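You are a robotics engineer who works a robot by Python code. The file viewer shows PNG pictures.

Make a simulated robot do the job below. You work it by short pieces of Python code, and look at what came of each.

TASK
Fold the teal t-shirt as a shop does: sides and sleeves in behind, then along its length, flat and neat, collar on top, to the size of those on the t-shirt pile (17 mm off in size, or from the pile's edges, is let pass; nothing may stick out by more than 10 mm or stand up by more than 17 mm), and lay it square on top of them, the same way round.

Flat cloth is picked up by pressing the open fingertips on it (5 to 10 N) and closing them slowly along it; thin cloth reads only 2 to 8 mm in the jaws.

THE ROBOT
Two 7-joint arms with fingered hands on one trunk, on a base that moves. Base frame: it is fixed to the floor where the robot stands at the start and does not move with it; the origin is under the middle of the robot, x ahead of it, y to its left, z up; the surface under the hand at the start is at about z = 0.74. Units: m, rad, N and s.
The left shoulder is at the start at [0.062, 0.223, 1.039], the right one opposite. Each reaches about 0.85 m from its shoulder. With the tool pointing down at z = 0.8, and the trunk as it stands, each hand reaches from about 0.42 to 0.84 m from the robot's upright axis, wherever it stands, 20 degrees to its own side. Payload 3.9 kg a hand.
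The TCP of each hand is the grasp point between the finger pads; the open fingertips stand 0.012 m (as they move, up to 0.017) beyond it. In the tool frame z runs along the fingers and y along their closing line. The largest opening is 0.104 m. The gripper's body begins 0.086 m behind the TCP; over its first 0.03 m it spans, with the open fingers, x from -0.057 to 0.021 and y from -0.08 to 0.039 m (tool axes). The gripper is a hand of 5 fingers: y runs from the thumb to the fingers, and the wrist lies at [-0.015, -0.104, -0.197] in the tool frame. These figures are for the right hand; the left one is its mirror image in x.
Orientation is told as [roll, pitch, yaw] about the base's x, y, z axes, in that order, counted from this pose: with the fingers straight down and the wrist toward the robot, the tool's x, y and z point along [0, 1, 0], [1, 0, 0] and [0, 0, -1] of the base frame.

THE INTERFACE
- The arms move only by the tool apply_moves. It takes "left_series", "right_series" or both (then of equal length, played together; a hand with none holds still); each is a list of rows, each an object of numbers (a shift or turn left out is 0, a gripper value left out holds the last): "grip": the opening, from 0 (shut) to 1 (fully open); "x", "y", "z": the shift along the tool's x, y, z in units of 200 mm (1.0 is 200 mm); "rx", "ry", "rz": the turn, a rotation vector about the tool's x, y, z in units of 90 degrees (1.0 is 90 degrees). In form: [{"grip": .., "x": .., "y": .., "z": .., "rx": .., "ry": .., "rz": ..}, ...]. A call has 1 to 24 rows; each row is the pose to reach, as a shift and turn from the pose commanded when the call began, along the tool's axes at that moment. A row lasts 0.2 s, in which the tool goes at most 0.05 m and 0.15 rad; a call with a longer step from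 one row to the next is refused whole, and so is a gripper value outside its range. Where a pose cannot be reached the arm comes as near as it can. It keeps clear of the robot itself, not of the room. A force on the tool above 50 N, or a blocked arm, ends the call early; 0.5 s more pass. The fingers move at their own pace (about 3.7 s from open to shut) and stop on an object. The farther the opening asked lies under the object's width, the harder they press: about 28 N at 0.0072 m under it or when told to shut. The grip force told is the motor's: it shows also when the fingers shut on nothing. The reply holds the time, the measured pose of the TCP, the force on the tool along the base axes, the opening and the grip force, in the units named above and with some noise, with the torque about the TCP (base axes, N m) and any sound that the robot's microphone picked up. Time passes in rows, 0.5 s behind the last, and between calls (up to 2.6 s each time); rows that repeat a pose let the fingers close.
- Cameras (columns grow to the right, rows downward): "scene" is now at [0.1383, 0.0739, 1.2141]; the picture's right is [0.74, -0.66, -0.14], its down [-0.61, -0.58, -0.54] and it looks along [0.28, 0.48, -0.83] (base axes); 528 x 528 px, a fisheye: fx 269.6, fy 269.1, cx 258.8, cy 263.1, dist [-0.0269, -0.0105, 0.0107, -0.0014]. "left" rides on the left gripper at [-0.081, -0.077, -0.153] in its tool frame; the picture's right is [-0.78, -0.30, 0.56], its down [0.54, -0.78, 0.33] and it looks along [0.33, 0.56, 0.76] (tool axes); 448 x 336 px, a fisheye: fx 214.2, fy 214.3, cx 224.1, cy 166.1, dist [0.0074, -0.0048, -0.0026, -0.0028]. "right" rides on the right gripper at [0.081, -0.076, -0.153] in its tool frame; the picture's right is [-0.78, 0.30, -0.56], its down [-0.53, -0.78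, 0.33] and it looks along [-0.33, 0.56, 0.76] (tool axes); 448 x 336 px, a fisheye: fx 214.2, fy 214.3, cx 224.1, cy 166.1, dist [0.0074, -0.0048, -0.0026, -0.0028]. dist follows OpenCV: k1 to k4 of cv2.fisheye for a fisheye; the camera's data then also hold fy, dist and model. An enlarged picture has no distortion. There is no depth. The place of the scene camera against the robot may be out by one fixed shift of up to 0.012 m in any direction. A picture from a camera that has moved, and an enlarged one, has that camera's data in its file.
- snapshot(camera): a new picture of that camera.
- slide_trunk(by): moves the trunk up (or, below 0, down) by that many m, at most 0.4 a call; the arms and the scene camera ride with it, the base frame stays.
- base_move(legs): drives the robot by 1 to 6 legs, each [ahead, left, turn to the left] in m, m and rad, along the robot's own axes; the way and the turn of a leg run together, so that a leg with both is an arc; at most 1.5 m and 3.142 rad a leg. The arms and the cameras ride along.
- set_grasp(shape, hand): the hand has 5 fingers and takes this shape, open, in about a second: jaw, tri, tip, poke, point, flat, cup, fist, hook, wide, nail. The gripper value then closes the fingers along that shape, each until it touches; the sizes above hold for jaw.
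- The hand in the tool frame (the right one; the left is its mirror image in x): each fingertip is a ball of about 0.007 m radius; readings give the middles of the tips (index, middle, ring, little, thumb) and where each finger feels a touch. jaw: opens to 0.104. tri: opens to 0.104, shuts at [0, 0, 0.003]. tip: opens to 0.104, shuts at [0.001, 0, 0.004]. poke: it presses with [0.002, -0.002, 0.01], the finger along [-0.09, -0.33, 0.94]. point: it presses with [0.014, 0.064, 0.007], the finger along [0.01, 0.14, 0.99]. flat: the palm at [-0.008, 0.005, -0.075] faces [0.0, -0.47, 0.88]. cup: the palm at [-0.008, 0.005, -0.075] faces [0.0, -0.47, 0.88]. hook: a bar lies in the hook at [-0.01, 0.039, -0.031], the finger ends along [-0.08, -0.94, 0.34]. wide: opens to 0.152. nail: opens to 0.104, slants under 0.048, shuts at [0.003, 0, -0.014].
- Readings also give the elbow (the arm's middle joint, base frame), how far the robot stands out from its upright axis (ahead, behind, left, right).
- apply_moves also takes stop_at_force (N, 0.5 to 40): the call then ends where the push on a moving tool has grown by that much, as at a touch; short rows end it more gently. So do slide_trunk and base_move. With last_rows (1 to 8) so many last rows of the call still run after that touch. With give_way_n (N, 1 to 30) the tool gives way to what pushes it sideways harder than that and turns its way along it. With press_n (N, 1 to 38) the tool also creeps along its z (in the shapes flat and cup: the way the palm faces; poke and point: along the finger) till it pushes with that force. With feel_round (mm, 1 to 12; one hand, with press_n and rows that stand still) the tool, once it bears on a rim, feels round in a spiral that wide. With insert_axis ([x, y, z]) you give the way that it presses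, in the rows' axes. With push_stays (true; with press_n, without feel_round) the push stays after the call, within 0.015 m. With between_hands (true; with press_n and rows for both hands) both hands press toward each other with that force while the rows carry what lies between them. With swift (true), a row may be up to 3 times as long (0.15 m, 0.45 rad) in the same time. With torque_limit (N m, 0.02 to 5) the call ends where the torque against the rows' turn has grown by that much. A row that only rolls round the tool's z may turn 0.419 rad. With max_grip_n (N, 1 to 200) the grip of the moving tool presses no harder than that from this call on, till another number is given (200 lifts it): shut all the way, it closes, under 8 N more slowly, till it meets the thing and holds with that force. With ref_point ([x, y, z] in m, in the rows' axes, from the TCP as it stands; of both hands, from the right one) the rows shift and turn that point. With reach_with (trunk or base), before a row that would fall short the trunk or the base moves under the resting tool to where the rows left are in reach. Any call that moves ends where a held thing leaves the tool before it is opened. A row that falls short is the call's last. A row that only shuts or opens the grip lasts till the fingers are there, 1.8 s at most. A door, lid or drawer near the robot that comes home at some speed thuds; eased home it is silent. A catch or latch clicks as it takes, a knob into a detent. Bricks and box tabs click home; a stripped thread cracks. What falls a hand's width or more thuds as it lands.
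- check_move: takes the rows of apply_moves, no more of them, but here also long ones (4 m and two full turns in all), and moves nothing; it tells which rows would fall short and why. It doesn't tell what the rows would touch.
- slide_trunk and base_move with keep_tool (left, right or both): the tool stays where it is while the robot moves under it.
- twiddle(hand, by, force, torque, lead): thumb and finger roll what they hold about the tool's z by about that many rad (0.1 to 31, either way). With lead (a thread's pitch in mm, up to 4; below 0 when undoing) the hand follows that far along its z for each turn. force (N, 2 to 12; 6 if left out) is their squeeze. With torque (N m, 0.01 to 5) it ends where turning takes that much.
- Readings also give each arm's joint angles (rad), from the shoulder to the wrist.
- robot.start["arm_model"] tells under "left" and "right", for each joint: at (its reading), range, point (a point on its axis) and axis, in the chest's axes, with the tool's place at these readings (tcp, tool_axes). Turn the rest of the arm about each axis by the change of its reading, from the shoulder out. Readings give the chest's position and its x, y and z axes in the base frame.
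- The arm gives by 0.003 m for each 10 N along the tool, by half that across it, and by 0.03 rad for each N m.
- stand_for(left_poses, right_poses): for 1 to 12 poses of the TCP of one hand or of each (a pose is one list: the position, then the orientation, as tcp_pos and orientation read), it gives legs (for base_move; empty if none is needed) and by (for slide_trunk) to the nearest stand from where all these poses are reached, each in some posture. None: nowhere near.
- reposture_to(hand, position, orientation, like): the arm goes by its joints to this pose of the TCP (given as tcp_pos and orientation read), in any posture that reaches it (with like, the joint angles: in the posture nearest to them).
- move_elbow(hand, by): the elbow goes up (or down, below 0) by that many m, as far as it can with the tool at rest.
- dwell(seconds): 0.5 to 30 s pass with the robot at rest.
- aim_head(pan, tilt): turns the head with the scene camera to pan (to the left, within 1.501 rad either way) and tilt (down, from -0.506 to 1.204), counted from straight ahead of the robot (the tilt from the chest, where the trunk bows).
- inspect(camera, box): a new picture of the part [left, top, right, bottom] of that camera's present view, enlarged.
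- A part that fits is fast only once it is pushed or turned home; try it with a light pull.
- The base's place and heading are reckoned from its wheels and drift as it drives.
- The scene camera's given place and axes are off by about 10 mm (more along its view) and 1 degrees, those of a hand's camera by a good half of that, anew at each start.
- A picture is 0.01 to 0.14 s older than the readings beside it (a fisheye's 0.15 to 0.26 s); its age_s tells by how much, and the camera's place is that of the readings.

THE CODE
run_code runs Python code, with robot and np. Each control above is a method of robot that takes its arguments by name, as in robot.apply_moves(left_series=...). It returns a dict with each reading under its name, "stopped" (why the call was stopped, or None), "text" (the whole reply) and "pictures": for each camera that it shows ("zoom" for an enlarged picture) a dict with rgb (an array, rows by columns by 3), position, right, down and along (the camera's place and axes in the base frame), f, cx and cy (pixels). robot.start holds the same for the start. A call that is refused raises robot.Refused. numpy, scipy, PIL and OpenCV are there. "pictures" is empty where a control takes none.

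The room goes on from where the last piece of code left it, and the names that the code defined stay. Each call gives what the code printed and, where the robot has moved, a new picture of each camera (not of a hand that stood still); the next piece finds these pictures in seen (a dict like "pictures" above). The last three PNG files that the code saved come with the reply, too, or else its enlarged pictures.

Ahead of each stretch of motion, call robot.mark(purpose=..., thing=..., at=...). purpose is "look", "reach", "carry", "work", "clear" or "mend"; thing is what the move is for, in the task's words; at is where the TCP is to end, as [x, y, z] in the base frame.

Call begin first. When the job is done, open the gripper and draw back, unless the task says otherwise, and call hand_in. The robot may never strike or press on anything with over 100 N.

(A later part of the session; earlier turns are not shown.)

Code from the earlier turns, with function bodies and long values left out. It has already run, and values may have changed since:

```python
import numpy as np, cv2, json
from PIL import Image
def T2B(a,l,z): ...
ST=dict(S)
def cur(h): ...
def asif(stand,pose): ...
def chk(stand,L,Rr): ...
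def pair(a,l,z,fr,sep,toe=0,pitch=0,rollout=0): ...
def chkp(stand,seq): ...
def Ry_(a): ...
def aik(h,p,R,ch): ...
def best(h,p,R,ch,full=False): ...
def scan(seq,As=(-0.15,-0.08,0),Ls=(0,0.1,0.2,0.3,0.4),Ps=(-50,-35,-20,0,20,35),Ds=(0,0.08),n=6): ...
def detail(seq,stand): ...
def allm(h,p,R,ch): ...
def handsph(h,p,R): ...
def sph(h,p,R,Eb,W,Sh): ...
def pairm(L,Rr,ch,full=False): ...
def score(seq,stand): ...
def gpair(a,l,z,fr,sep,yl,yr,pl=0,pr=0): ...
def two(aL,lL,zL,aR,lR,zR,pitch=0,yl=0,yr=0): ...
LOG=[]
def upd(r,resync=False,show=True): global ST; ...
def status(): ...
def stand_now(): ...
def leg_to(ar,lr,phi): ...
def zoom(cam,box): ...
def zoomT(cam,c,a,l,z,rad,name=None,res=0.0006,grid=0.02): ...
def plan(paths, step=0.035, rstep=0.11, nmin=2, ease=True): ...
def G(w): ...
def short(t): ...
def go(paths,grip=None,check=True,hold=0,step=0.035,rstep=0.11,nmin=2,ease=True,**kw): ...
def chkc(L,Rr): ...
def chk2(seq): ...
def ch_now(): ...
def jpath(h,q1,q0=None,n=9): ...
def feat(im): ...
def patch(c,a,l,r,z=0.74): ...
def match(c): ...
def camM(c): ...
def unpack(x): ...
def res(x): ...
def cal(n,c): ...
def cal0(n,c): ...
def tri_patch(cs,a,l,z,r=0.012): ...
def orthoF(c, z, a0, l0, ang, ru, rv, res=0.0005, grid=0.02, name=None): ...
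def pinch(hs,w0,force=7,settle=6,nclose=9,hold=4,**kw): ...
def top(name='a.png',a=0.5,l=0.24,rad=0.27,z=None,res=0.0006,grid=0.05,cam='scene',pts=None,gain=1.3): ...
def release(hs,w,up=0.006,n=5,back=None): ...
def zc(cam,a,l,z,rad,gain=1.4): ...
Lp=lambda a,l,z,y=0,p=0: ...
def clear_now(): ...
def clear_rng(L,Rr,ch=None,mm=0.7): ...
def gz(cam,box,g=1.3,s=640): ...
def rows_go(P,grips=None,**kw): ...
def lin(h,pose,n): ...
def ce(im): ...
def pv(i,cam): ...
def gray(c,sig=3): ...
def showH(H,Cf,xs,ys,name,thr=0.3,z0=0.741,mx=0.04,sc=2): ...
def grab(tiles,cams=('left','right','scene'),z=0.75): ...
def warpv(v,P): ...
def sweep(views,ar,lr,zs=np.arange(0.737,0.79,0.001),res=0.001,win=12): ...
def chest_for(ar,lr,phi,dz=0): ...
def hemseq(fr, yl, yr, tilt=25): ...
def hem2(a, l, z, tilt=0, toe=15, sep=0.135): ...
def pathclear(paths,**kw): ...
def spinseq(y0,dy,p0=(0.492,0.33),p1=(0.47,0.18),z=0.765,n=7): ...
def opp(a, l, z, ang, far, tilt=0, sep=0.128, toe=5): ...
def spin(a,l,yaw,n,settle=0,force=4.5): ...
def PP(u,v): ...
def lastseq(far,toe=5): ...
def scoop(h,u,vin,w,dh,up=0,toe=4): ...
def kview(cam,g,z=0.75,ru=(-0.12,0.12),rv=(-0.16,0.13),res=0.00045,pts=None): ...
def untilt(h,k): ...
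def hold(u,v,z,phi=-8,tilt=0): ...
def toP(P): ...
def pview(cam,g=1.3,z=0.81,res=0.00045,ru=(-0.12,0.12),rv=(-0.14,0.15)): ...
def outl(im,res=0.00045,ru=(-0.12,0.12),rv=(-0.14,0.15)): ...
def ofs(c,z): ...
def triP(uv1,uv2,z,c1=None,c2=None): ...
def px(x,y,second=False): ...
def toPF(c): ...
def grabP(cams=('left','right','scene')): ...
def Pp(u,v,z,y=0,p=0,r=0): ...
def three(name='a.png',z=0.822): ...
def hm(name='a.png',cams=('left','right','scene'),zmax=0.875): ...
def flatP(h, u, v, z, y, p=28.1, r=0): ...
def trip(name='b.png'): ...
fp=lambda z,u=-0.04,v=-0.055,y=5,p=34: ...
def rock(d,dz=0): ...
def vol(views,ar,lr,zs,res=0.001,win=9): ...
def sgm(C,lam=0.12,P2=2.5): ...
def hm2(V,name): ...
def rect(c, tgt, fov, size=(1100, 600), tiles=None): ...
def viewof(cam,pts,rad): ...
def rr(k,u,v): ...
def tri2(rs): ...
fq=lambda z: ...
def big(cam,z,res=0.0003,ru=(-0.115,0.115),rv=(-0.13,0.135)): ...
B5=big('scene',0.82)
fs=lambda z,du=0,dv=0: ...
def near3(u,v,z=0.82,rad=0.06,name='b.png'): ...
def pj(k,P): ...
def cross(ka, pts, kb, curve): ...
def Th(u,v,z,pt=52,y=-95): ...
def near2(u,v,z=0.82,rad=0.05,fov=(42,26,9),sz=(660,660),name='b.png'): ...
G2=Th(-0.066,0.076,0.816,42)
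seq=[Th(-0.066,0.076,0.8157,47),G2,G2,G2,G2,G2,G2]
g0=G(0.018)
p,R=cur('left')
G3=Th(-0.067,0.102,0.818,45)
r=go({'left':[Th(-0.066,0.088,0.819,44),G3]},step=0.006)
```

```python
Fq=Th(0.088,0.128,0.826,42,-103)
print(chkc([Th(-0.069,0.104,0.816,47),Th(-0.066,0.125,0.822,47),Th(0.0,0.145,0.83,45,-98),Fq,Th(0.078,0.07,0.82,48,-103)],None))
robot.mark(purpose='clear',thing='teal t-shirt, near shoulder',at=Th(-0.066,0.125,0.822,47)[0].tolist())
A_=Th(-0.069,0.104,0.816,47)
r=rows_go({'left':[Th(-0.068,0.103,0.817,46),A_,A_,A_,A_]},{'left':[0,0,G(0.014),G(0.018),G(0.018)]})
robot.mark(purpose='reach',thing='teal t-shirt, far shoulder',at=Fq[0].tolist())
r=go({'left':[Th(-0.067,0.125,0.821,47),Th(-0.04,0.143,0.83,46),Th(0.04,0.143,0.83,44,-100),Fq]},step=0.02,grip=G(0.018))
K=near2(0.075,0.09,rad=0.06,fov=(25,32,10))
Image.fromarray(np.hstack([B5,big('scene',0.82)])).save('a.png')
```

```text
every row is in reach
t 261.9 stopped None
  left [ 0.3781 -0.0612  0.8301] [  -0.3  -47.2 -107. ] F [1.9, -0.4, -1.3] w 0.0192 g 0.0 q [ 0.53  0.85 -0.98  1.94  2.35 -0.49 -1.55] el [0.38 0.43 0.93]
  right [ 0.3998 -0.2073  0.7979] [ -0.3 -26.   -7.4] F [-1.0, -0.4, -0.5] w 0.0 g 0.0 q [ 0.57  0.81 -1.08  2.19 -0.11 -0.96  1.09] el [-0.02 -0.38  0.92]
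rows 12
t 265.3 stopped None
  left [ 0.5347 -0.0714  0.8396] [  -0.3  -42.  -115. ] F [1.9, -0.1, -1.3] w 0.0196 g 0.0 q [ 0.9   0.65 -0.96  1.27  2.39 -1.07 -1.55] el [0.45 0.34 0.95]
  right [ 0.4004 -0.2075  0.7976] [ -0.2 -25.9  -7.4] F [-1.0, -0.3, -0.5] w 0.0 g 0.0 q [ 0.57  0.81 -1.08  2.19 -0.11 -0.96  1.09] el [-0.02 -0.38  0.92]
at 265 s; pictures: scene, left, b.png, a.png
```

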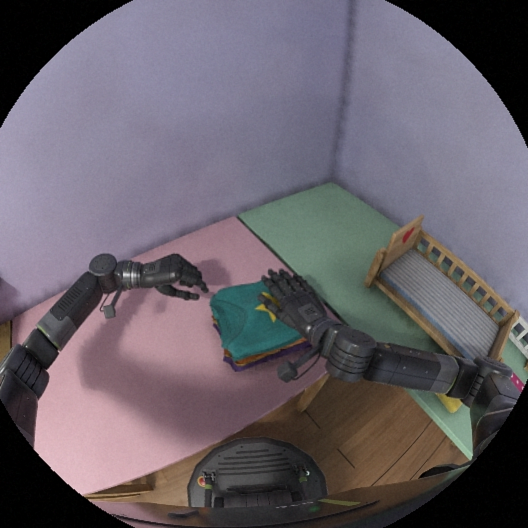

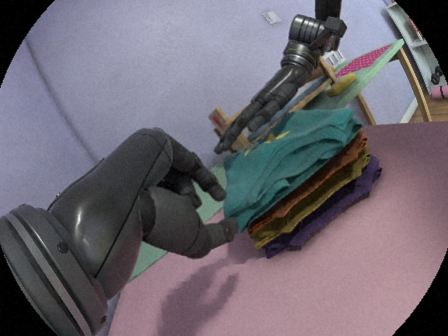

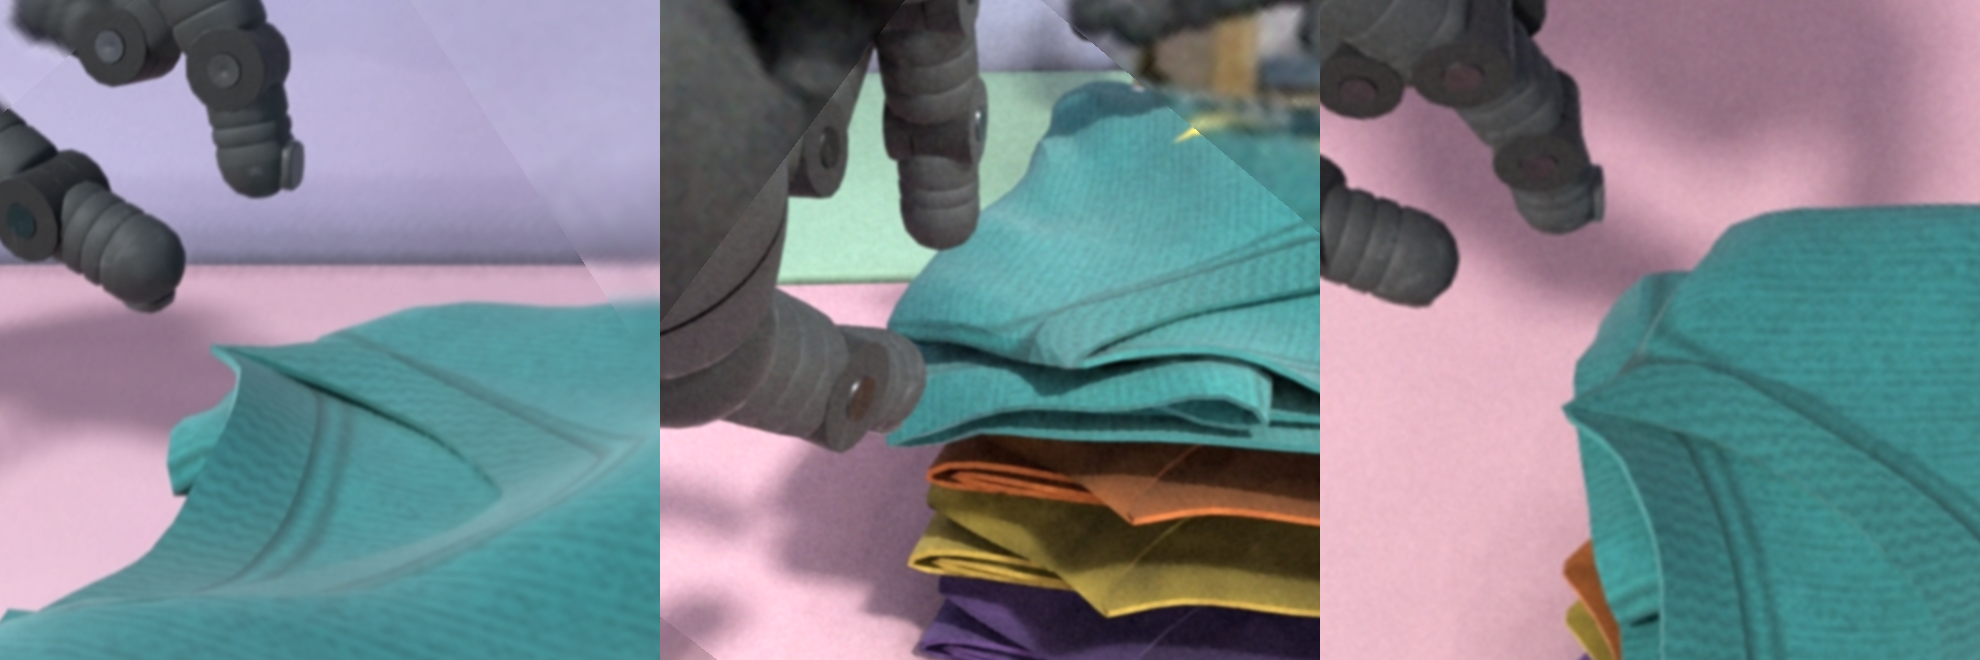

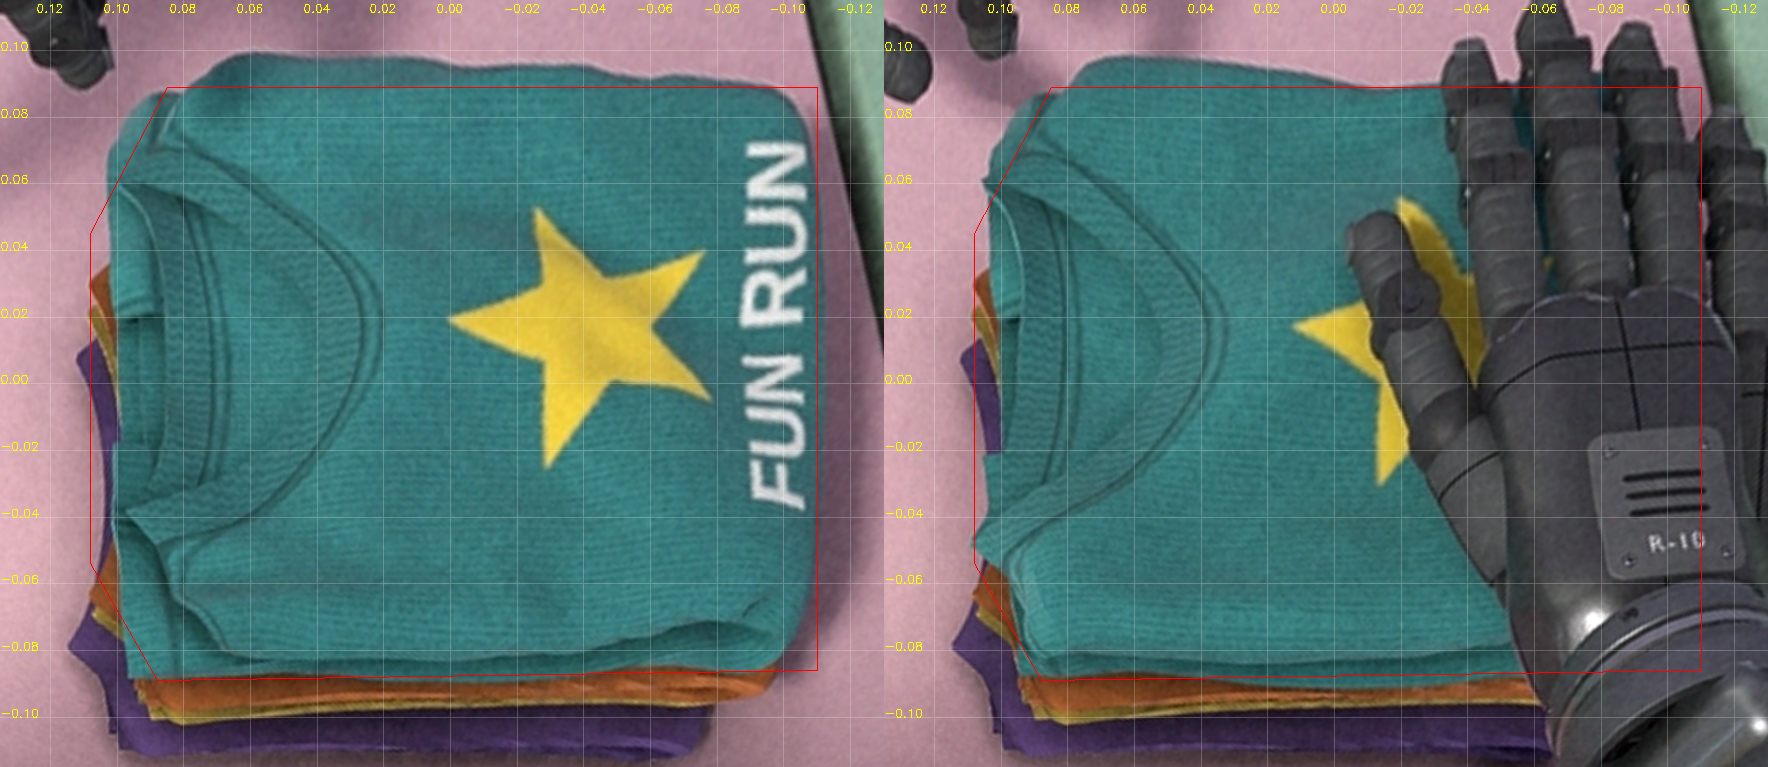

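```python
K1=K[1];K2=K[2]
print('collar pt',tri2([rr(K[0],213,347),rr(K2,243,408),rr(K1,405,366)]))
print('thumb',tri2([rr(K[0],143,265),rr(K2,95,262)]))
print('shoulder'); cross(K1,[(232,330),(260,338),(300,343),(340,354),(372,364)],K2,[(243,408),(290,375),(325,350),(352,305),(375,270),(400,235),(440,212)])
print('hem'); cross(K1,[(230,443),(260,432),(300,422),(360,410),(450,405),(530,398)],K2,[(370,272),(325,275),(290,310),(262,360),(255,390),(258,450),(268,530),(298,615)])
def onz(k,q,z): o,d=rr(k,*q); return toP(o+d*(z-o[2])/d[2])
for z in(0.803,0.807,0.811): print(z,onz(K1,(228,443),z),onz(K2,(325,275),z),onz(K2,(280,325),z))
c,t=viewof('left',[(0.07,0.09,0.815),(-0.0,0.09,0.815),(-0.07,0.09,0.815)],0.05); im,kk=rect(c,T2B(*PP(0.01,0.09),0.805),66,(1700,800),t); Image.fromarray(im).save('a.png'); print(toP(c['position']))
```

```text
collar pt (array([0.0592, 0.1059, 0.8209]), [0.0003, 0.0007, 0.0004])
thumb (array([0.0875, 0.1282, 0.8263]), [0.0007, 0.0007])
shoulder
(232, 330) [0.0981 0.0765 0.8129] 0.5
(260, 338) [0.091  0.0812 0.8135] 0.3
(300, 343) [0.0816 0.0866 0.8154] 0.6
(340, 354) [0.0726 0.0926 0.8163] 0.6
(372, 364) [0.0654 0.1006 0.8183] 0.8
hem
(230, 443) [0.0939 0.0965 0.7971] 0.4
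(260, 432) [0.0872 0.0988 0.8014] 0.4
(300, 422) [0.0788 0.1015 0.8057] 0.4
(360, 410) [0.0671 0.1031 0.81  ] 0.5
(450, 405) [0.0506 0.1036 0.8126] 0.8
(530, 398) [0.0365 0.1029 0.8148] 0.9
0.803 [0.0914 0.1072 0.803 ] [0.0997 0.0884 0.803 ] [0.0897 0.0971 0.803 ]
0.807 [0.0894 0.1144 0.807 ] [0.0966 0.0887 0.807 ] [0.0867 0.0973 0.807 ]
0.811 [0.0874 0.1216 0.811 ] [0.0935 0.089  0.811 ] [0.0837 0.0976 0.811 ]
[0.0404 0.2917 0.9051]
at 265 s; pictures: a.png
```

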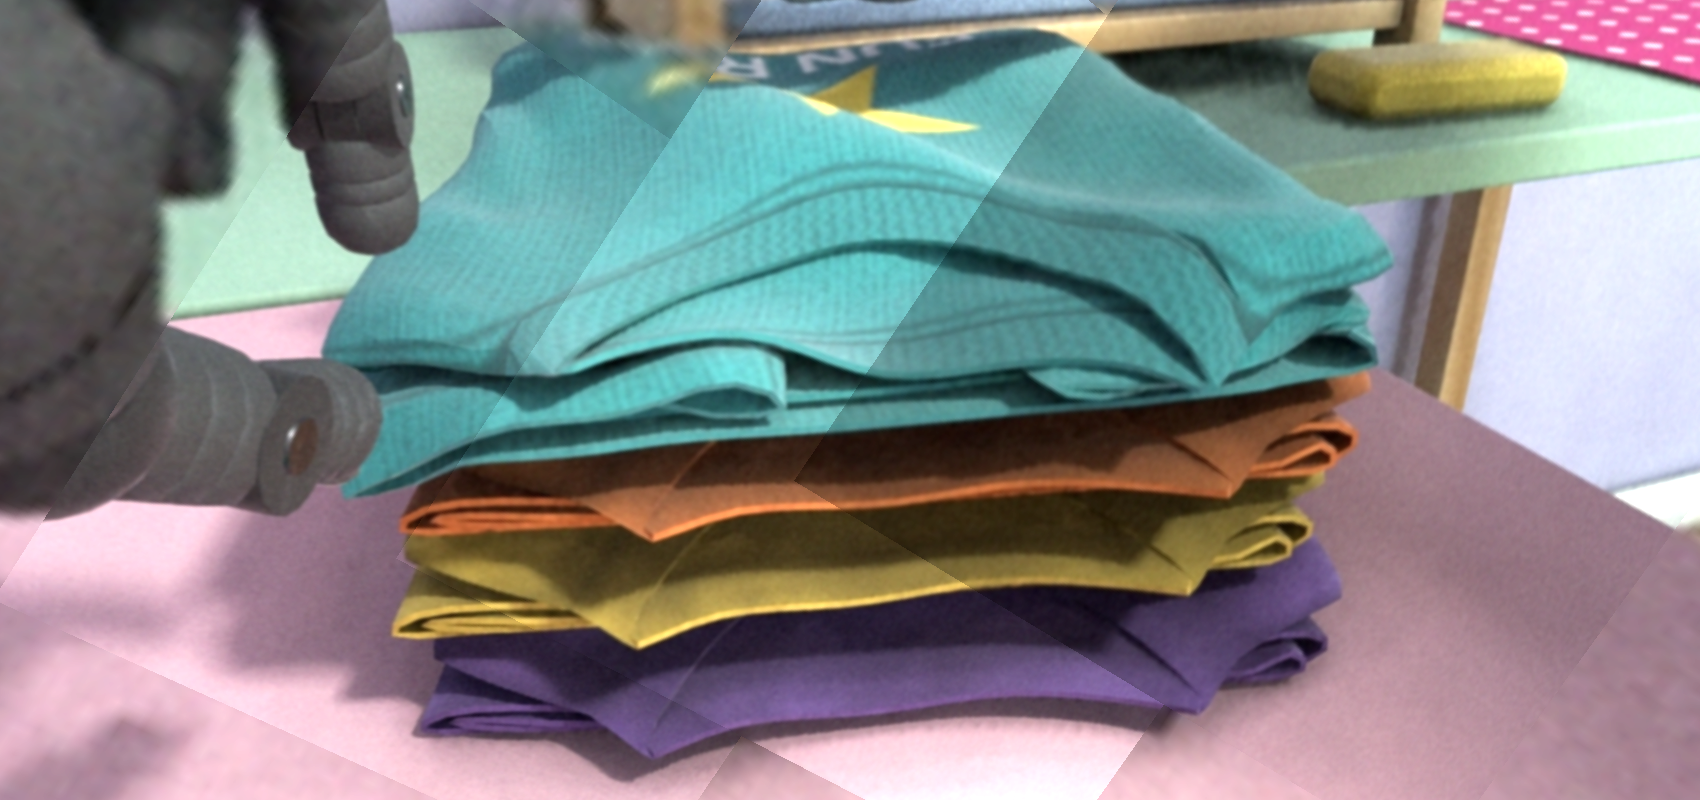

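```python
H1_=Th(0.088,0.078,0.809,46,-103); H2_=Th(0.088,0.078,0.809,42,-103)
robot.mark(purpose='reach',thing='teal t-shirt, far shoulder',at=H1_[0].tolist())
r=go({'left':[Th(0.092,0.107,0.815,46,-103),Th(0.091,0.095,0.8115,48,-103),Th(0.089,0.086,0.809,48,-103),H1_]},step=0.008,rstep=0.06)
K=near2(0.08,0.08,z=0.815,rad=0.05,fov=(22,28,9))
p,R=cur('left'); print([toP(p+R@np.array(ST['left_fingertips'][i])) for i in(0,4)])
```

```text
rows 9
t 267.5 stopped None
  left [ 0.5252 -0.1186  0.8238] [-1.000e-01 -4.610e+01 -1.151e+02] F [2.4, 0.7, -0.6] w 0.0196 g 0.1 q [ 0.89  0.51 -0.96  1.14  2.42 -1.06 -1.64] el [0.44 0.3  0.93]
  right [ 0.4004 -0.2076  0.7975] [ -0.2 -25.9  -7.4] F [-0.9, 0.0, -0.6] w 0.0 g 0.0 q [ 0.57  0.81 -1.08  2.19 -0.11 -0.96  1.09] el [-0.02 -0.38  0.92]
[array([0.0833, 0.0556, 0.8329]), array([0.0883, 0.079 , 0.8091])]
at 268 s; pictures: scene, left, b.png
```

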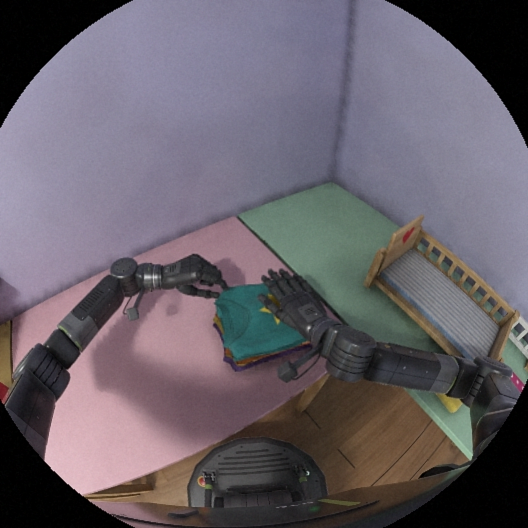

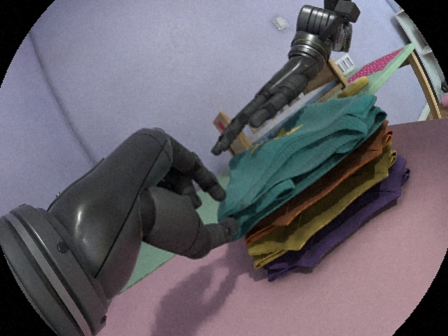

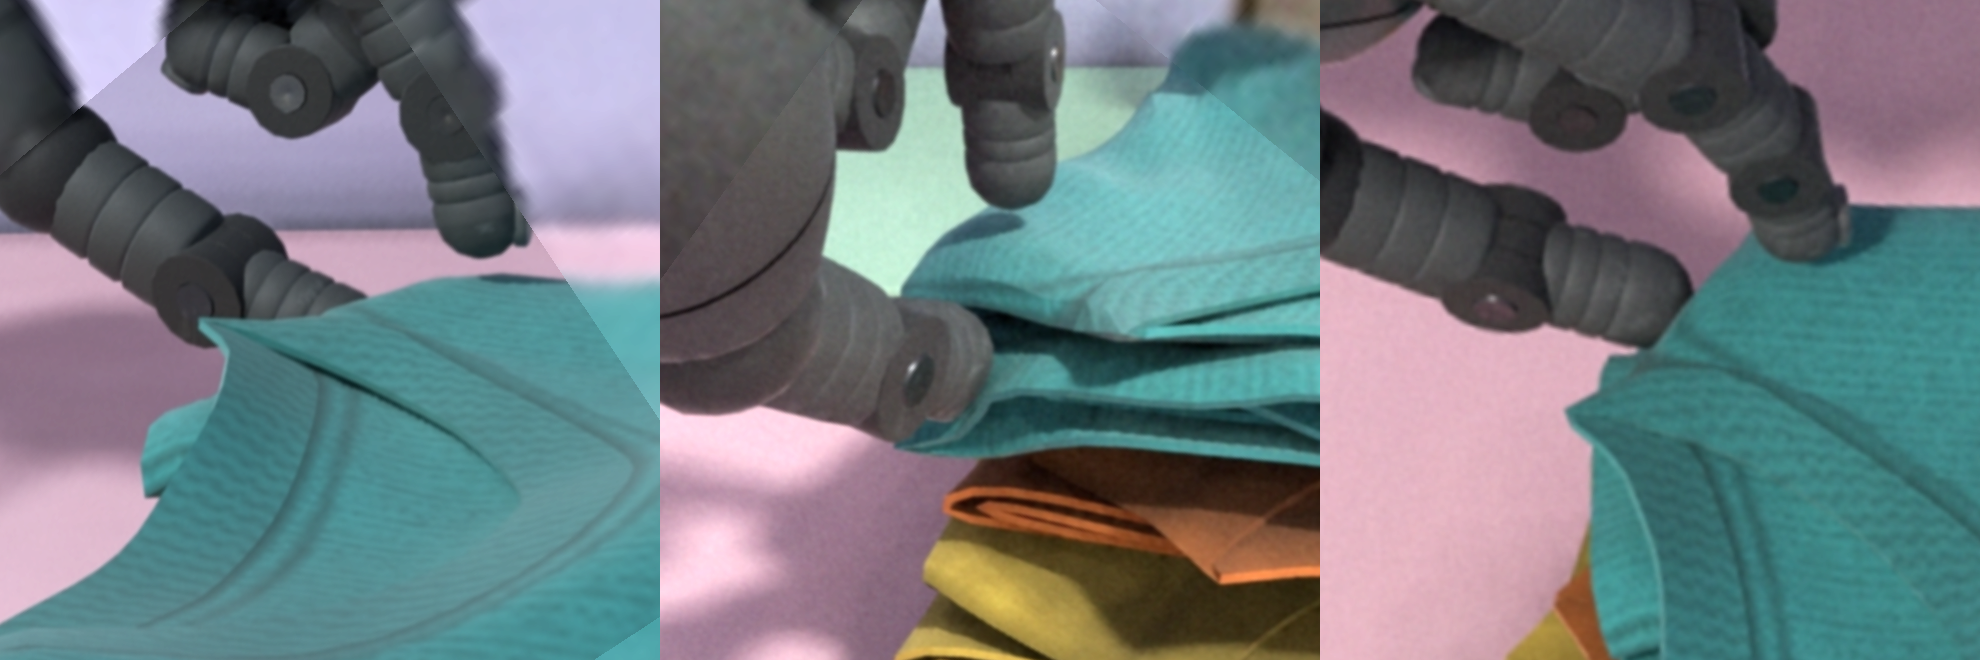

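```python
H2_=Th(0.087,0.077,0.8095,44,-103); g0=G(0.018)
r=rows_go({'left':[H2_]*6},{'left':[g0,g0*0.66,g0*0.33,0,0,0]},max_grip_n=8)
p,R=cur('left'); tp=[p+R@np.array(ST['left_fingertips'][i]) for i in(0,4)]; print([toP(x) for x in tp],np.linalg.norm(tp[0]-tp[1]))
H3_=Th(0.083,0.090,0.8105,46,-103)
robot.mark(purpose='work',thing='teal t-shirt, draw the far shoulder over the hem',at=H3_[0].tolist())
r=go({'left':[H3_]},step=0.004)
K=near2(0.08,0.088,z=0.815,rad=0.05,fov=(22,28,9))
Image.fromarray(np.hstack([B5,big('scene',0.82)])).save('a.png')
```

```text
t 269.7 stopped None
  left [ 0.5237 -0.1209  0.8233] [   0.2  -44.  -115.3] F [1.8, -0.2, -1.1] w 0.012 g 7.7 q [ 0.91  0.52 -0.98  1.17  2.38 -1.03 -1.61] el [0.44 0.3  0.94]
  right [ 0.4003 -0.2077  0.7975] [ -0.2 -25.9  -7.4] F [-1.0, -0.3, -0.7] w 0.0 g 0.1 q [ 0.57  0.81 -1.08  2.19 -0.11 -0.96  1.09] el [-0.02 -0.38  0.92]
[array([0.0816, 0.0606, 0.8271]), array([0.0853, 0.0713, 0.8183])] 0.014319217855734999
rows 6
t 271.3 stopped None
  left [ 0.5225 -0.1068  0.8246] [-1.00e-01 -4.59e+01 -1.15e+02] F [2.1, -0.6, -1.2] w 0.012 g 8.3 q [ 0.87  0.55 -0.94  1.19  2.41 -1.05 -1.63] el [0.44 0.32 0.93]
  right [ 0.4003 -0.2077  0.7976] [ -0.2 -25.9  -7.4] F [-1.2, -0.5, -0.6] w 0.0 g 0.1 q [ 0.57  0.81 -1.08  2.19 -0.11 -0.96  1.09] el [-0.02 -0.38  0.92]
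at 271 s; pictures: scene, left, b.png, a.png
```

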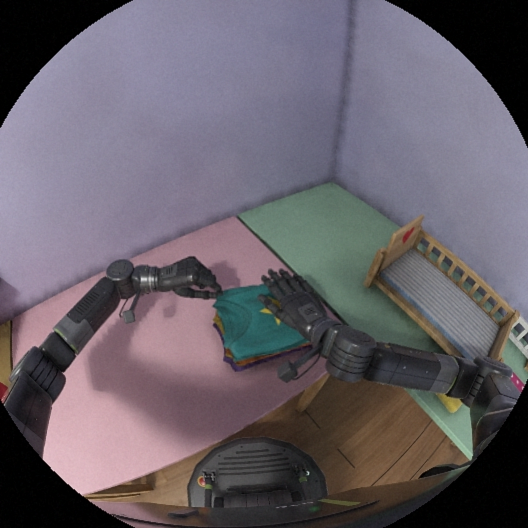

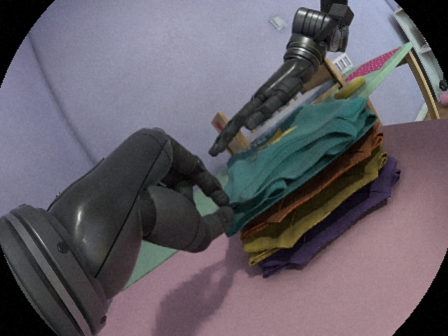

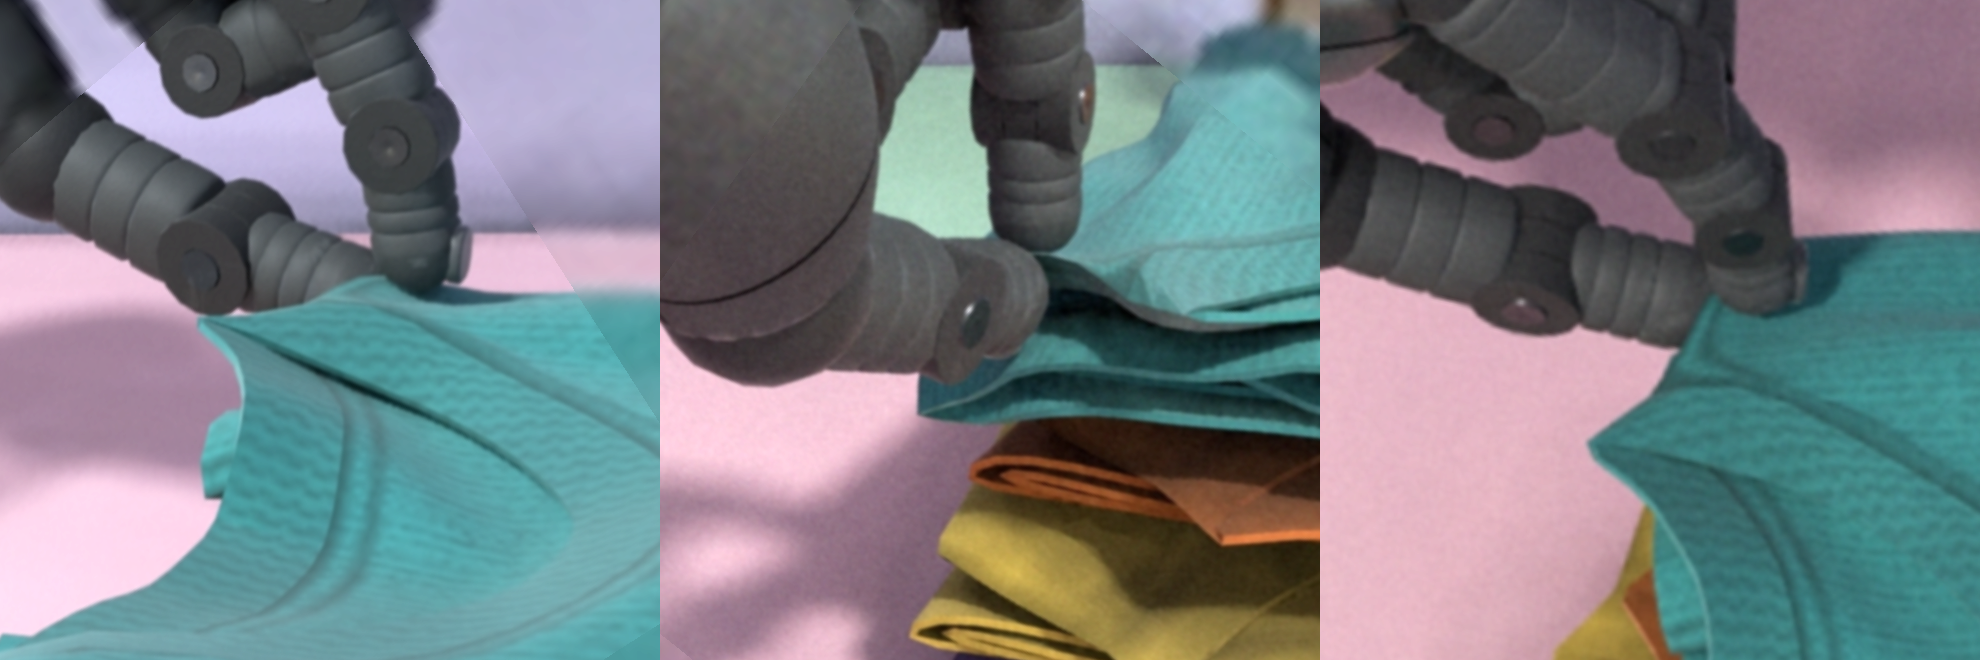

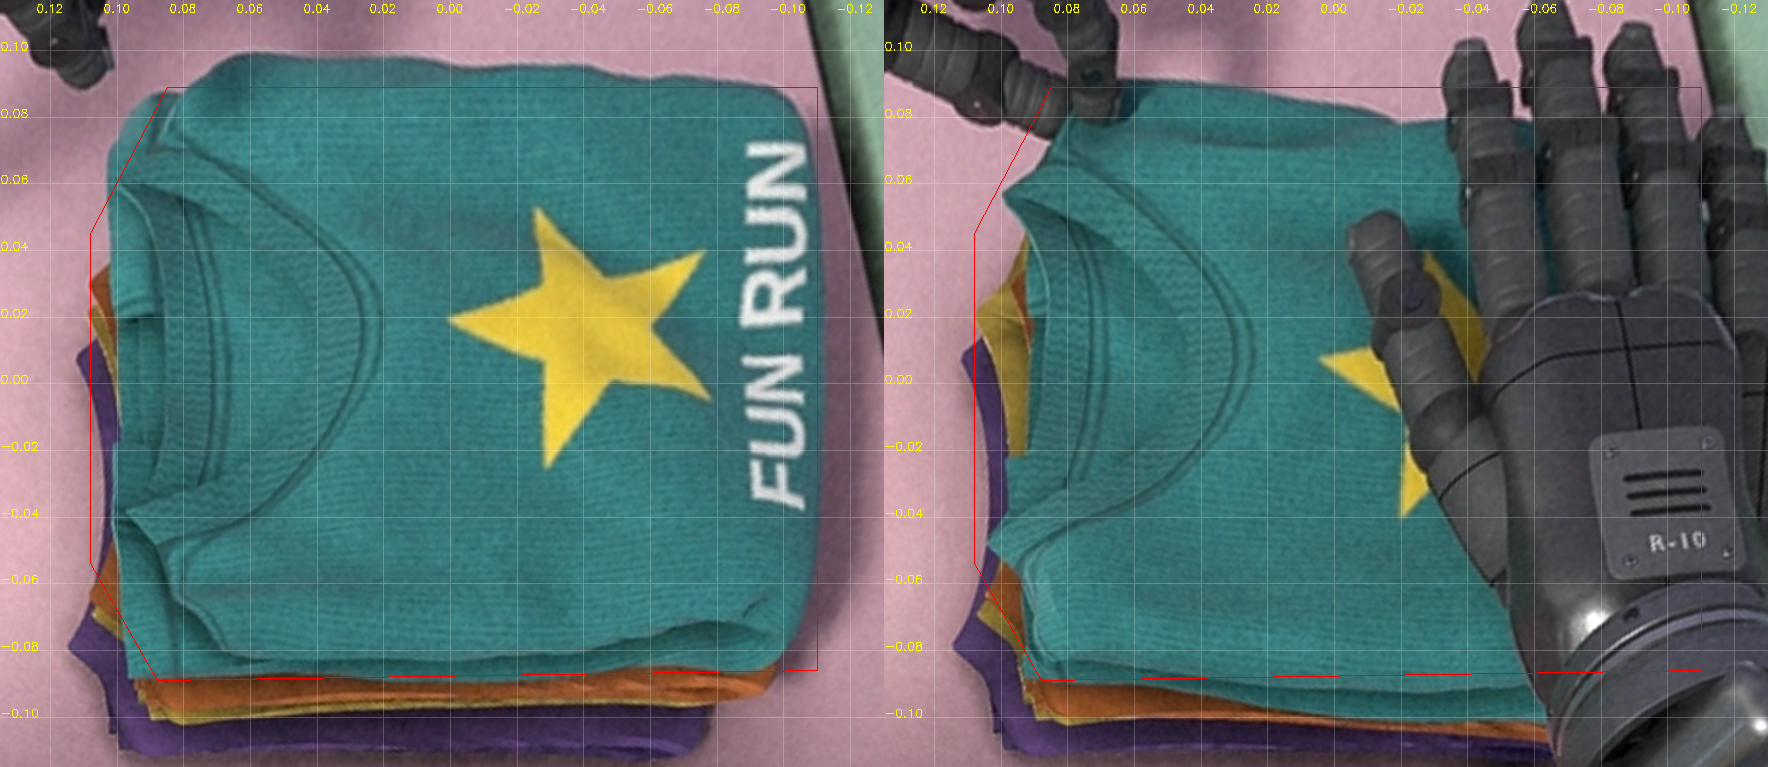

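```python
c,t=viewof('left',[(0.07,0.08,0.80),(-0.0,0.08,0.80),(-0.07,0.08,0.80)],0.05); imA,kA=rect(c,T2B(*PP(0.01,0.09),0.795),72,(1500,760),t); Image.fromarray(imA).save('a.png')
c,t=viewof('right',[(-0.07,-0.07,0.79),(-0.07,0.0,0.79),(-0.07,0.07,0.79)],0.045); imB,kB=rect(c,T2B(*PP(-0.05,-0.01),0.79),105,(1500,800),t); Image.fromarray(imB).save('b.png')
Image.fromarray(np.hstack([big('scene',0.797,ru=(-0.14,0.115),rv=(-0.14,0.135))])).save('c.png')
for r_ in LOG[-4:]: print(r_['clock'],r_['left_ft_force'],[x for x in r_['text'].split('\n') if 'sound' in x or 'touch' in x])
```

```text
265.3 [1.9, -0.1, -1.3] []
267.5 [2.4, 0.7, -0.6] []
269.7 [1.8, -0.2, -1.1] []
271.3 [2.1, -0.6, -1.2] []
at 271 s; pictures: a.png, b.png, c.png
```

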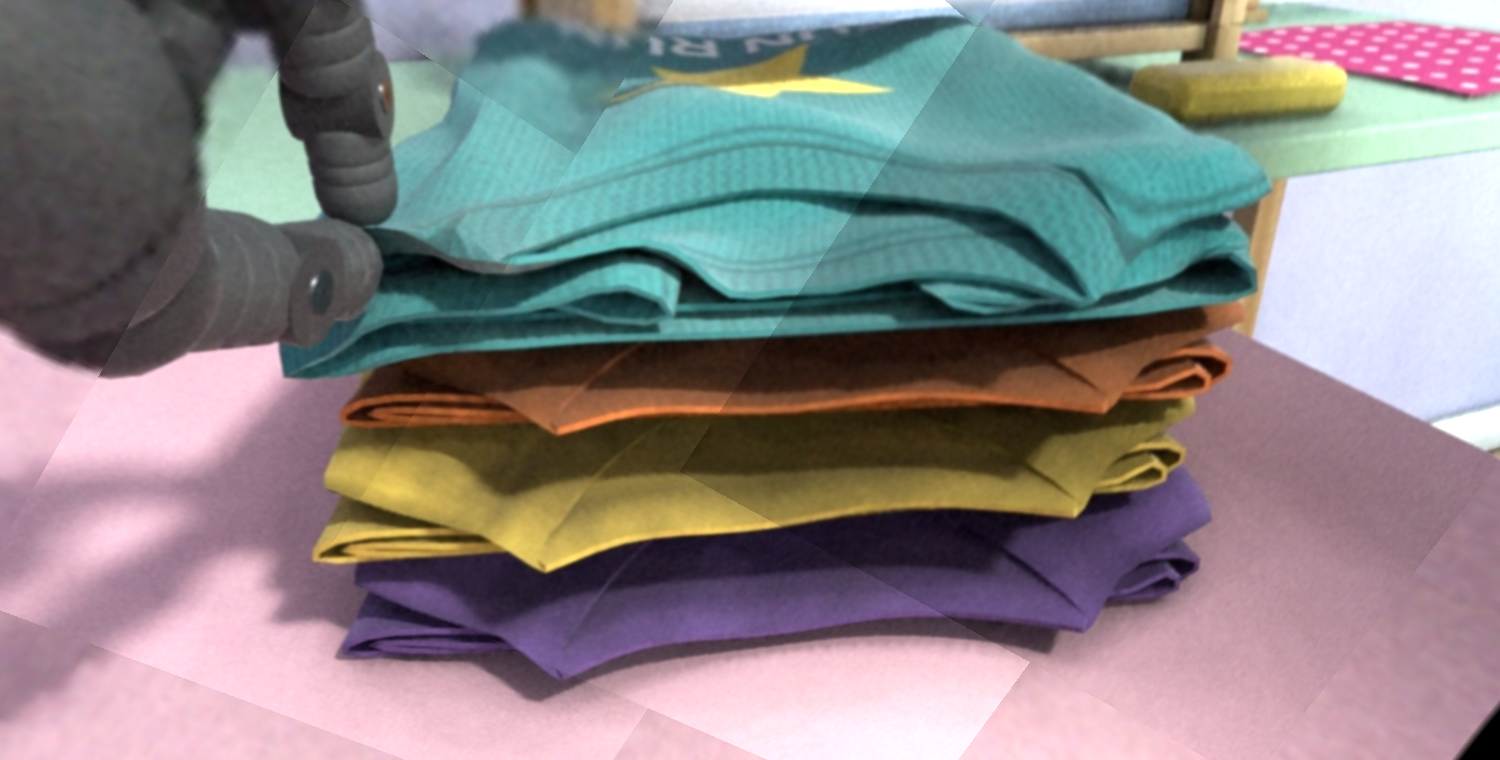

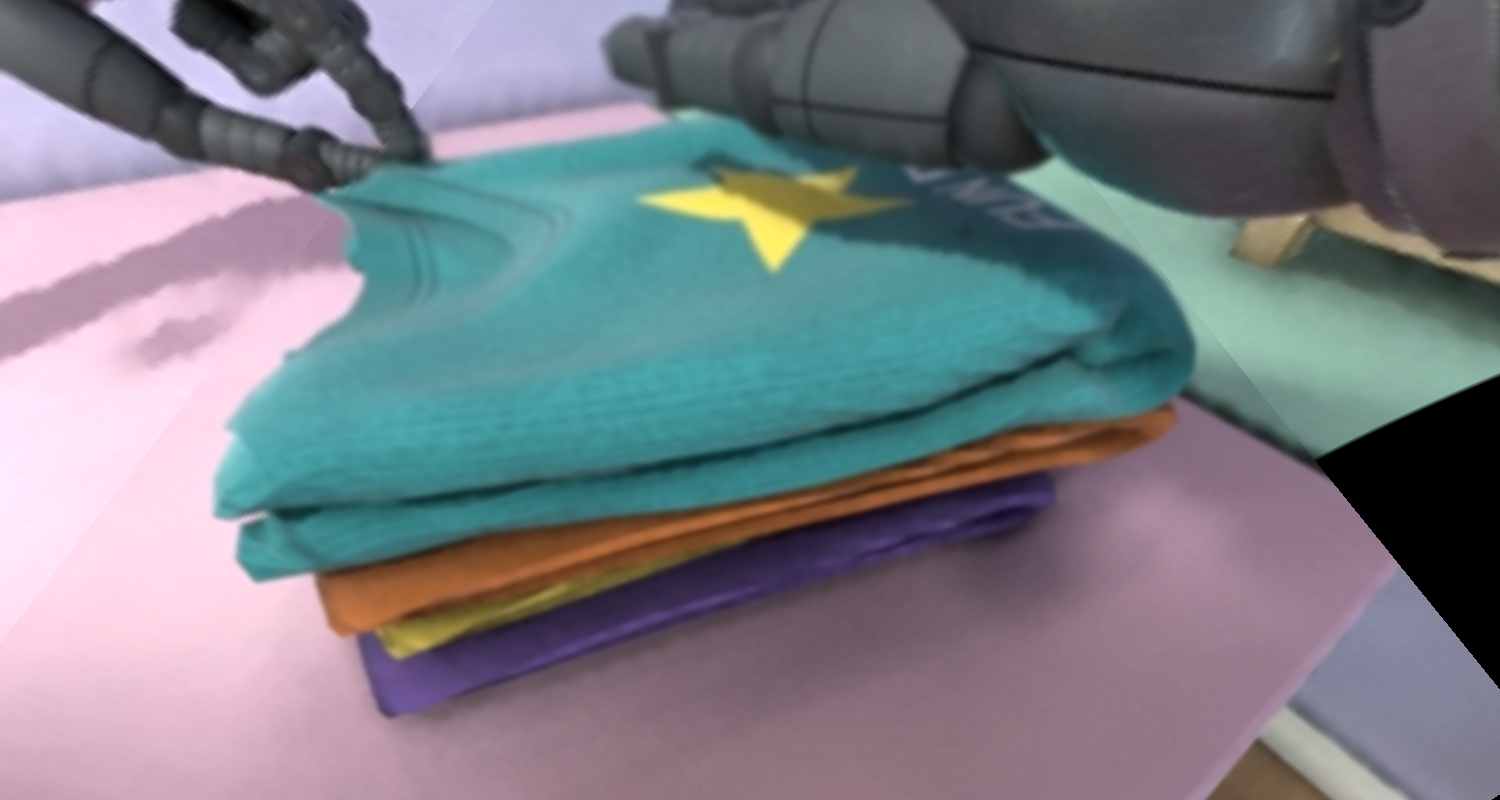

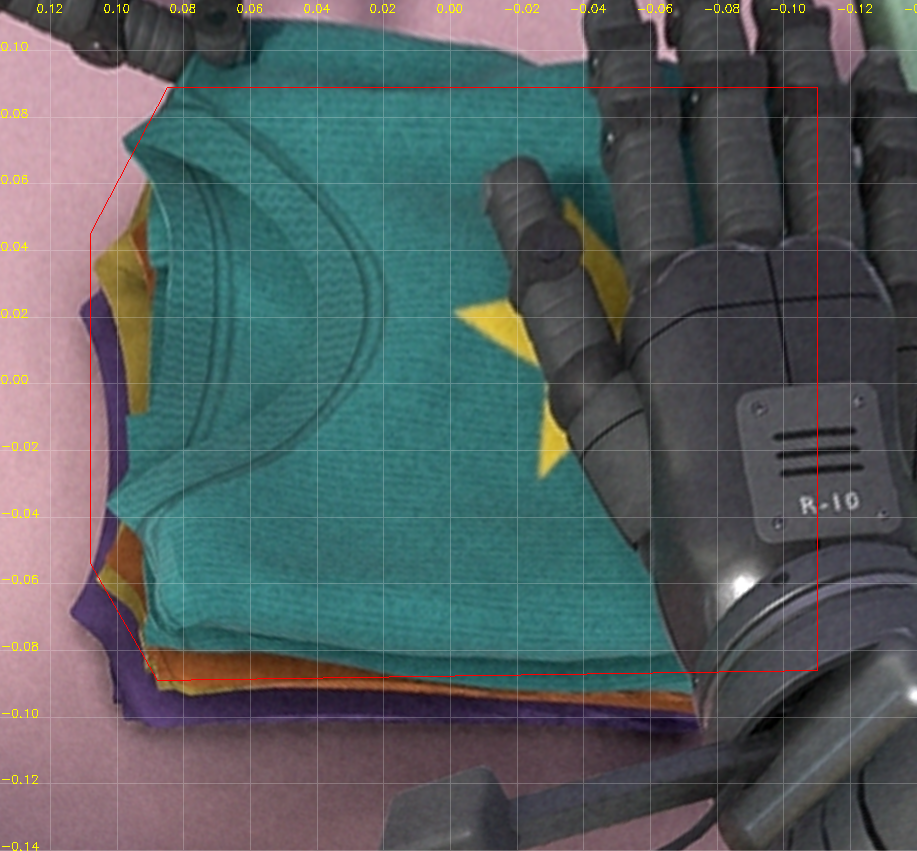

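```python
A_=Th(0.083,0.091,0.8135,46,-103); Le=Pp(0.05,0.18,0.885,-90,18)
robot.mark(purpose='clear',thing='teal t-shirt, far shoulder',at=Le[0].tolist())
r=rows_go({'left':[Th(0.083,0.0905,0.8115,46,-103),Th(0.083,0.091,0.8125,46,-103),A_,A_]},{'left':[G(0.014),G(0.018),G(0.018),G(0.018)]})
r=go({'left':[Th(0.086,0.112,0.819,46,-103),Th(0.08,0.145,0.835,38,-98),Le]},step=0.022,rstep=0.09,grip=G(0.018))
c,t=viewof('left',[(0.06,0.08,0.80),(-0.06,0.08,0.80),(0.06,-0.05,0.81),(-0.06,-0.05,0.81)],0.06); imA,kA=rect(c,T2B(*PP(0.0,0.04),0.80),56,(1400,1000),t); Image.fromarray(imA).save('a.png'); print(toP(c['position']))
c,t=viewof('scene',[(0.05,0.06,0.80),(-0.06,0.06,0.79),(-0.06,-0.07,0.79)],0.07); imC,kC=rect(c,T2B(*PP(0.0,0.0),0.80),30,(1400,1000),t); Image.fromarray(imC).save('c.png')
c,t=viewof('right',[(-0.07,-0.08,0.79),(-0.07,0.07,0.79)],0.045); imB,kB=rect(c,T2B(*PP(-0.05,-0.01),0.79),105,(1500,800),t); Image.fromarray(imB).save('b.png')
```

```text
t 272.3 stopped None
  left [ 0.523  -0.1057  0.8281] [  -0.2  -45.9 -115. ] F [1.9, -0.5, -1.2] w 0.0176 g 0.0 q [ 0.87  0.56 -0.94  1.2   2.41 -1.05 -1.62] el [0.44 0.32 0.94]
  right [ 0.4003 -0.2077  0.7976] [ -0.2 -25.9  -7.4] F [-1.0, -0.3, -0.3] w 0.0 g 0.1 q [ 0.57  0.81 -1.08  2.19 -0.11 -0.96  1.09] el [-0.02 -0.38  0.92]
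rows 9
t 274.4 stopped None
  left [ 0.5133 -0.0022  0.8851] [ 1.000e-01 -1.830e+01 -1.023e+02] F [0.9, -0.2, -0.9] w 0.018 g 0.0 q [ 1.18  1.02 -1.24  1.85  1.94 -0.77 -0.79] el [0.45 0.43 1.05]
  right [ 0.4002 -0.2072  0.7979] [ -0.3 -25.9  -7.4] F [-1.4, -0.4, -0.8] w 0.0 g 0.0 q [ 0.57  0.81 -1.08  2.19 -0.11 -0.96  1.09] el [-0.02 -0.38  0.92]
[-0.0335  0.3006  1.0088]
at 274 s; pictures: scene, left, a.png, c.png, b.png
```

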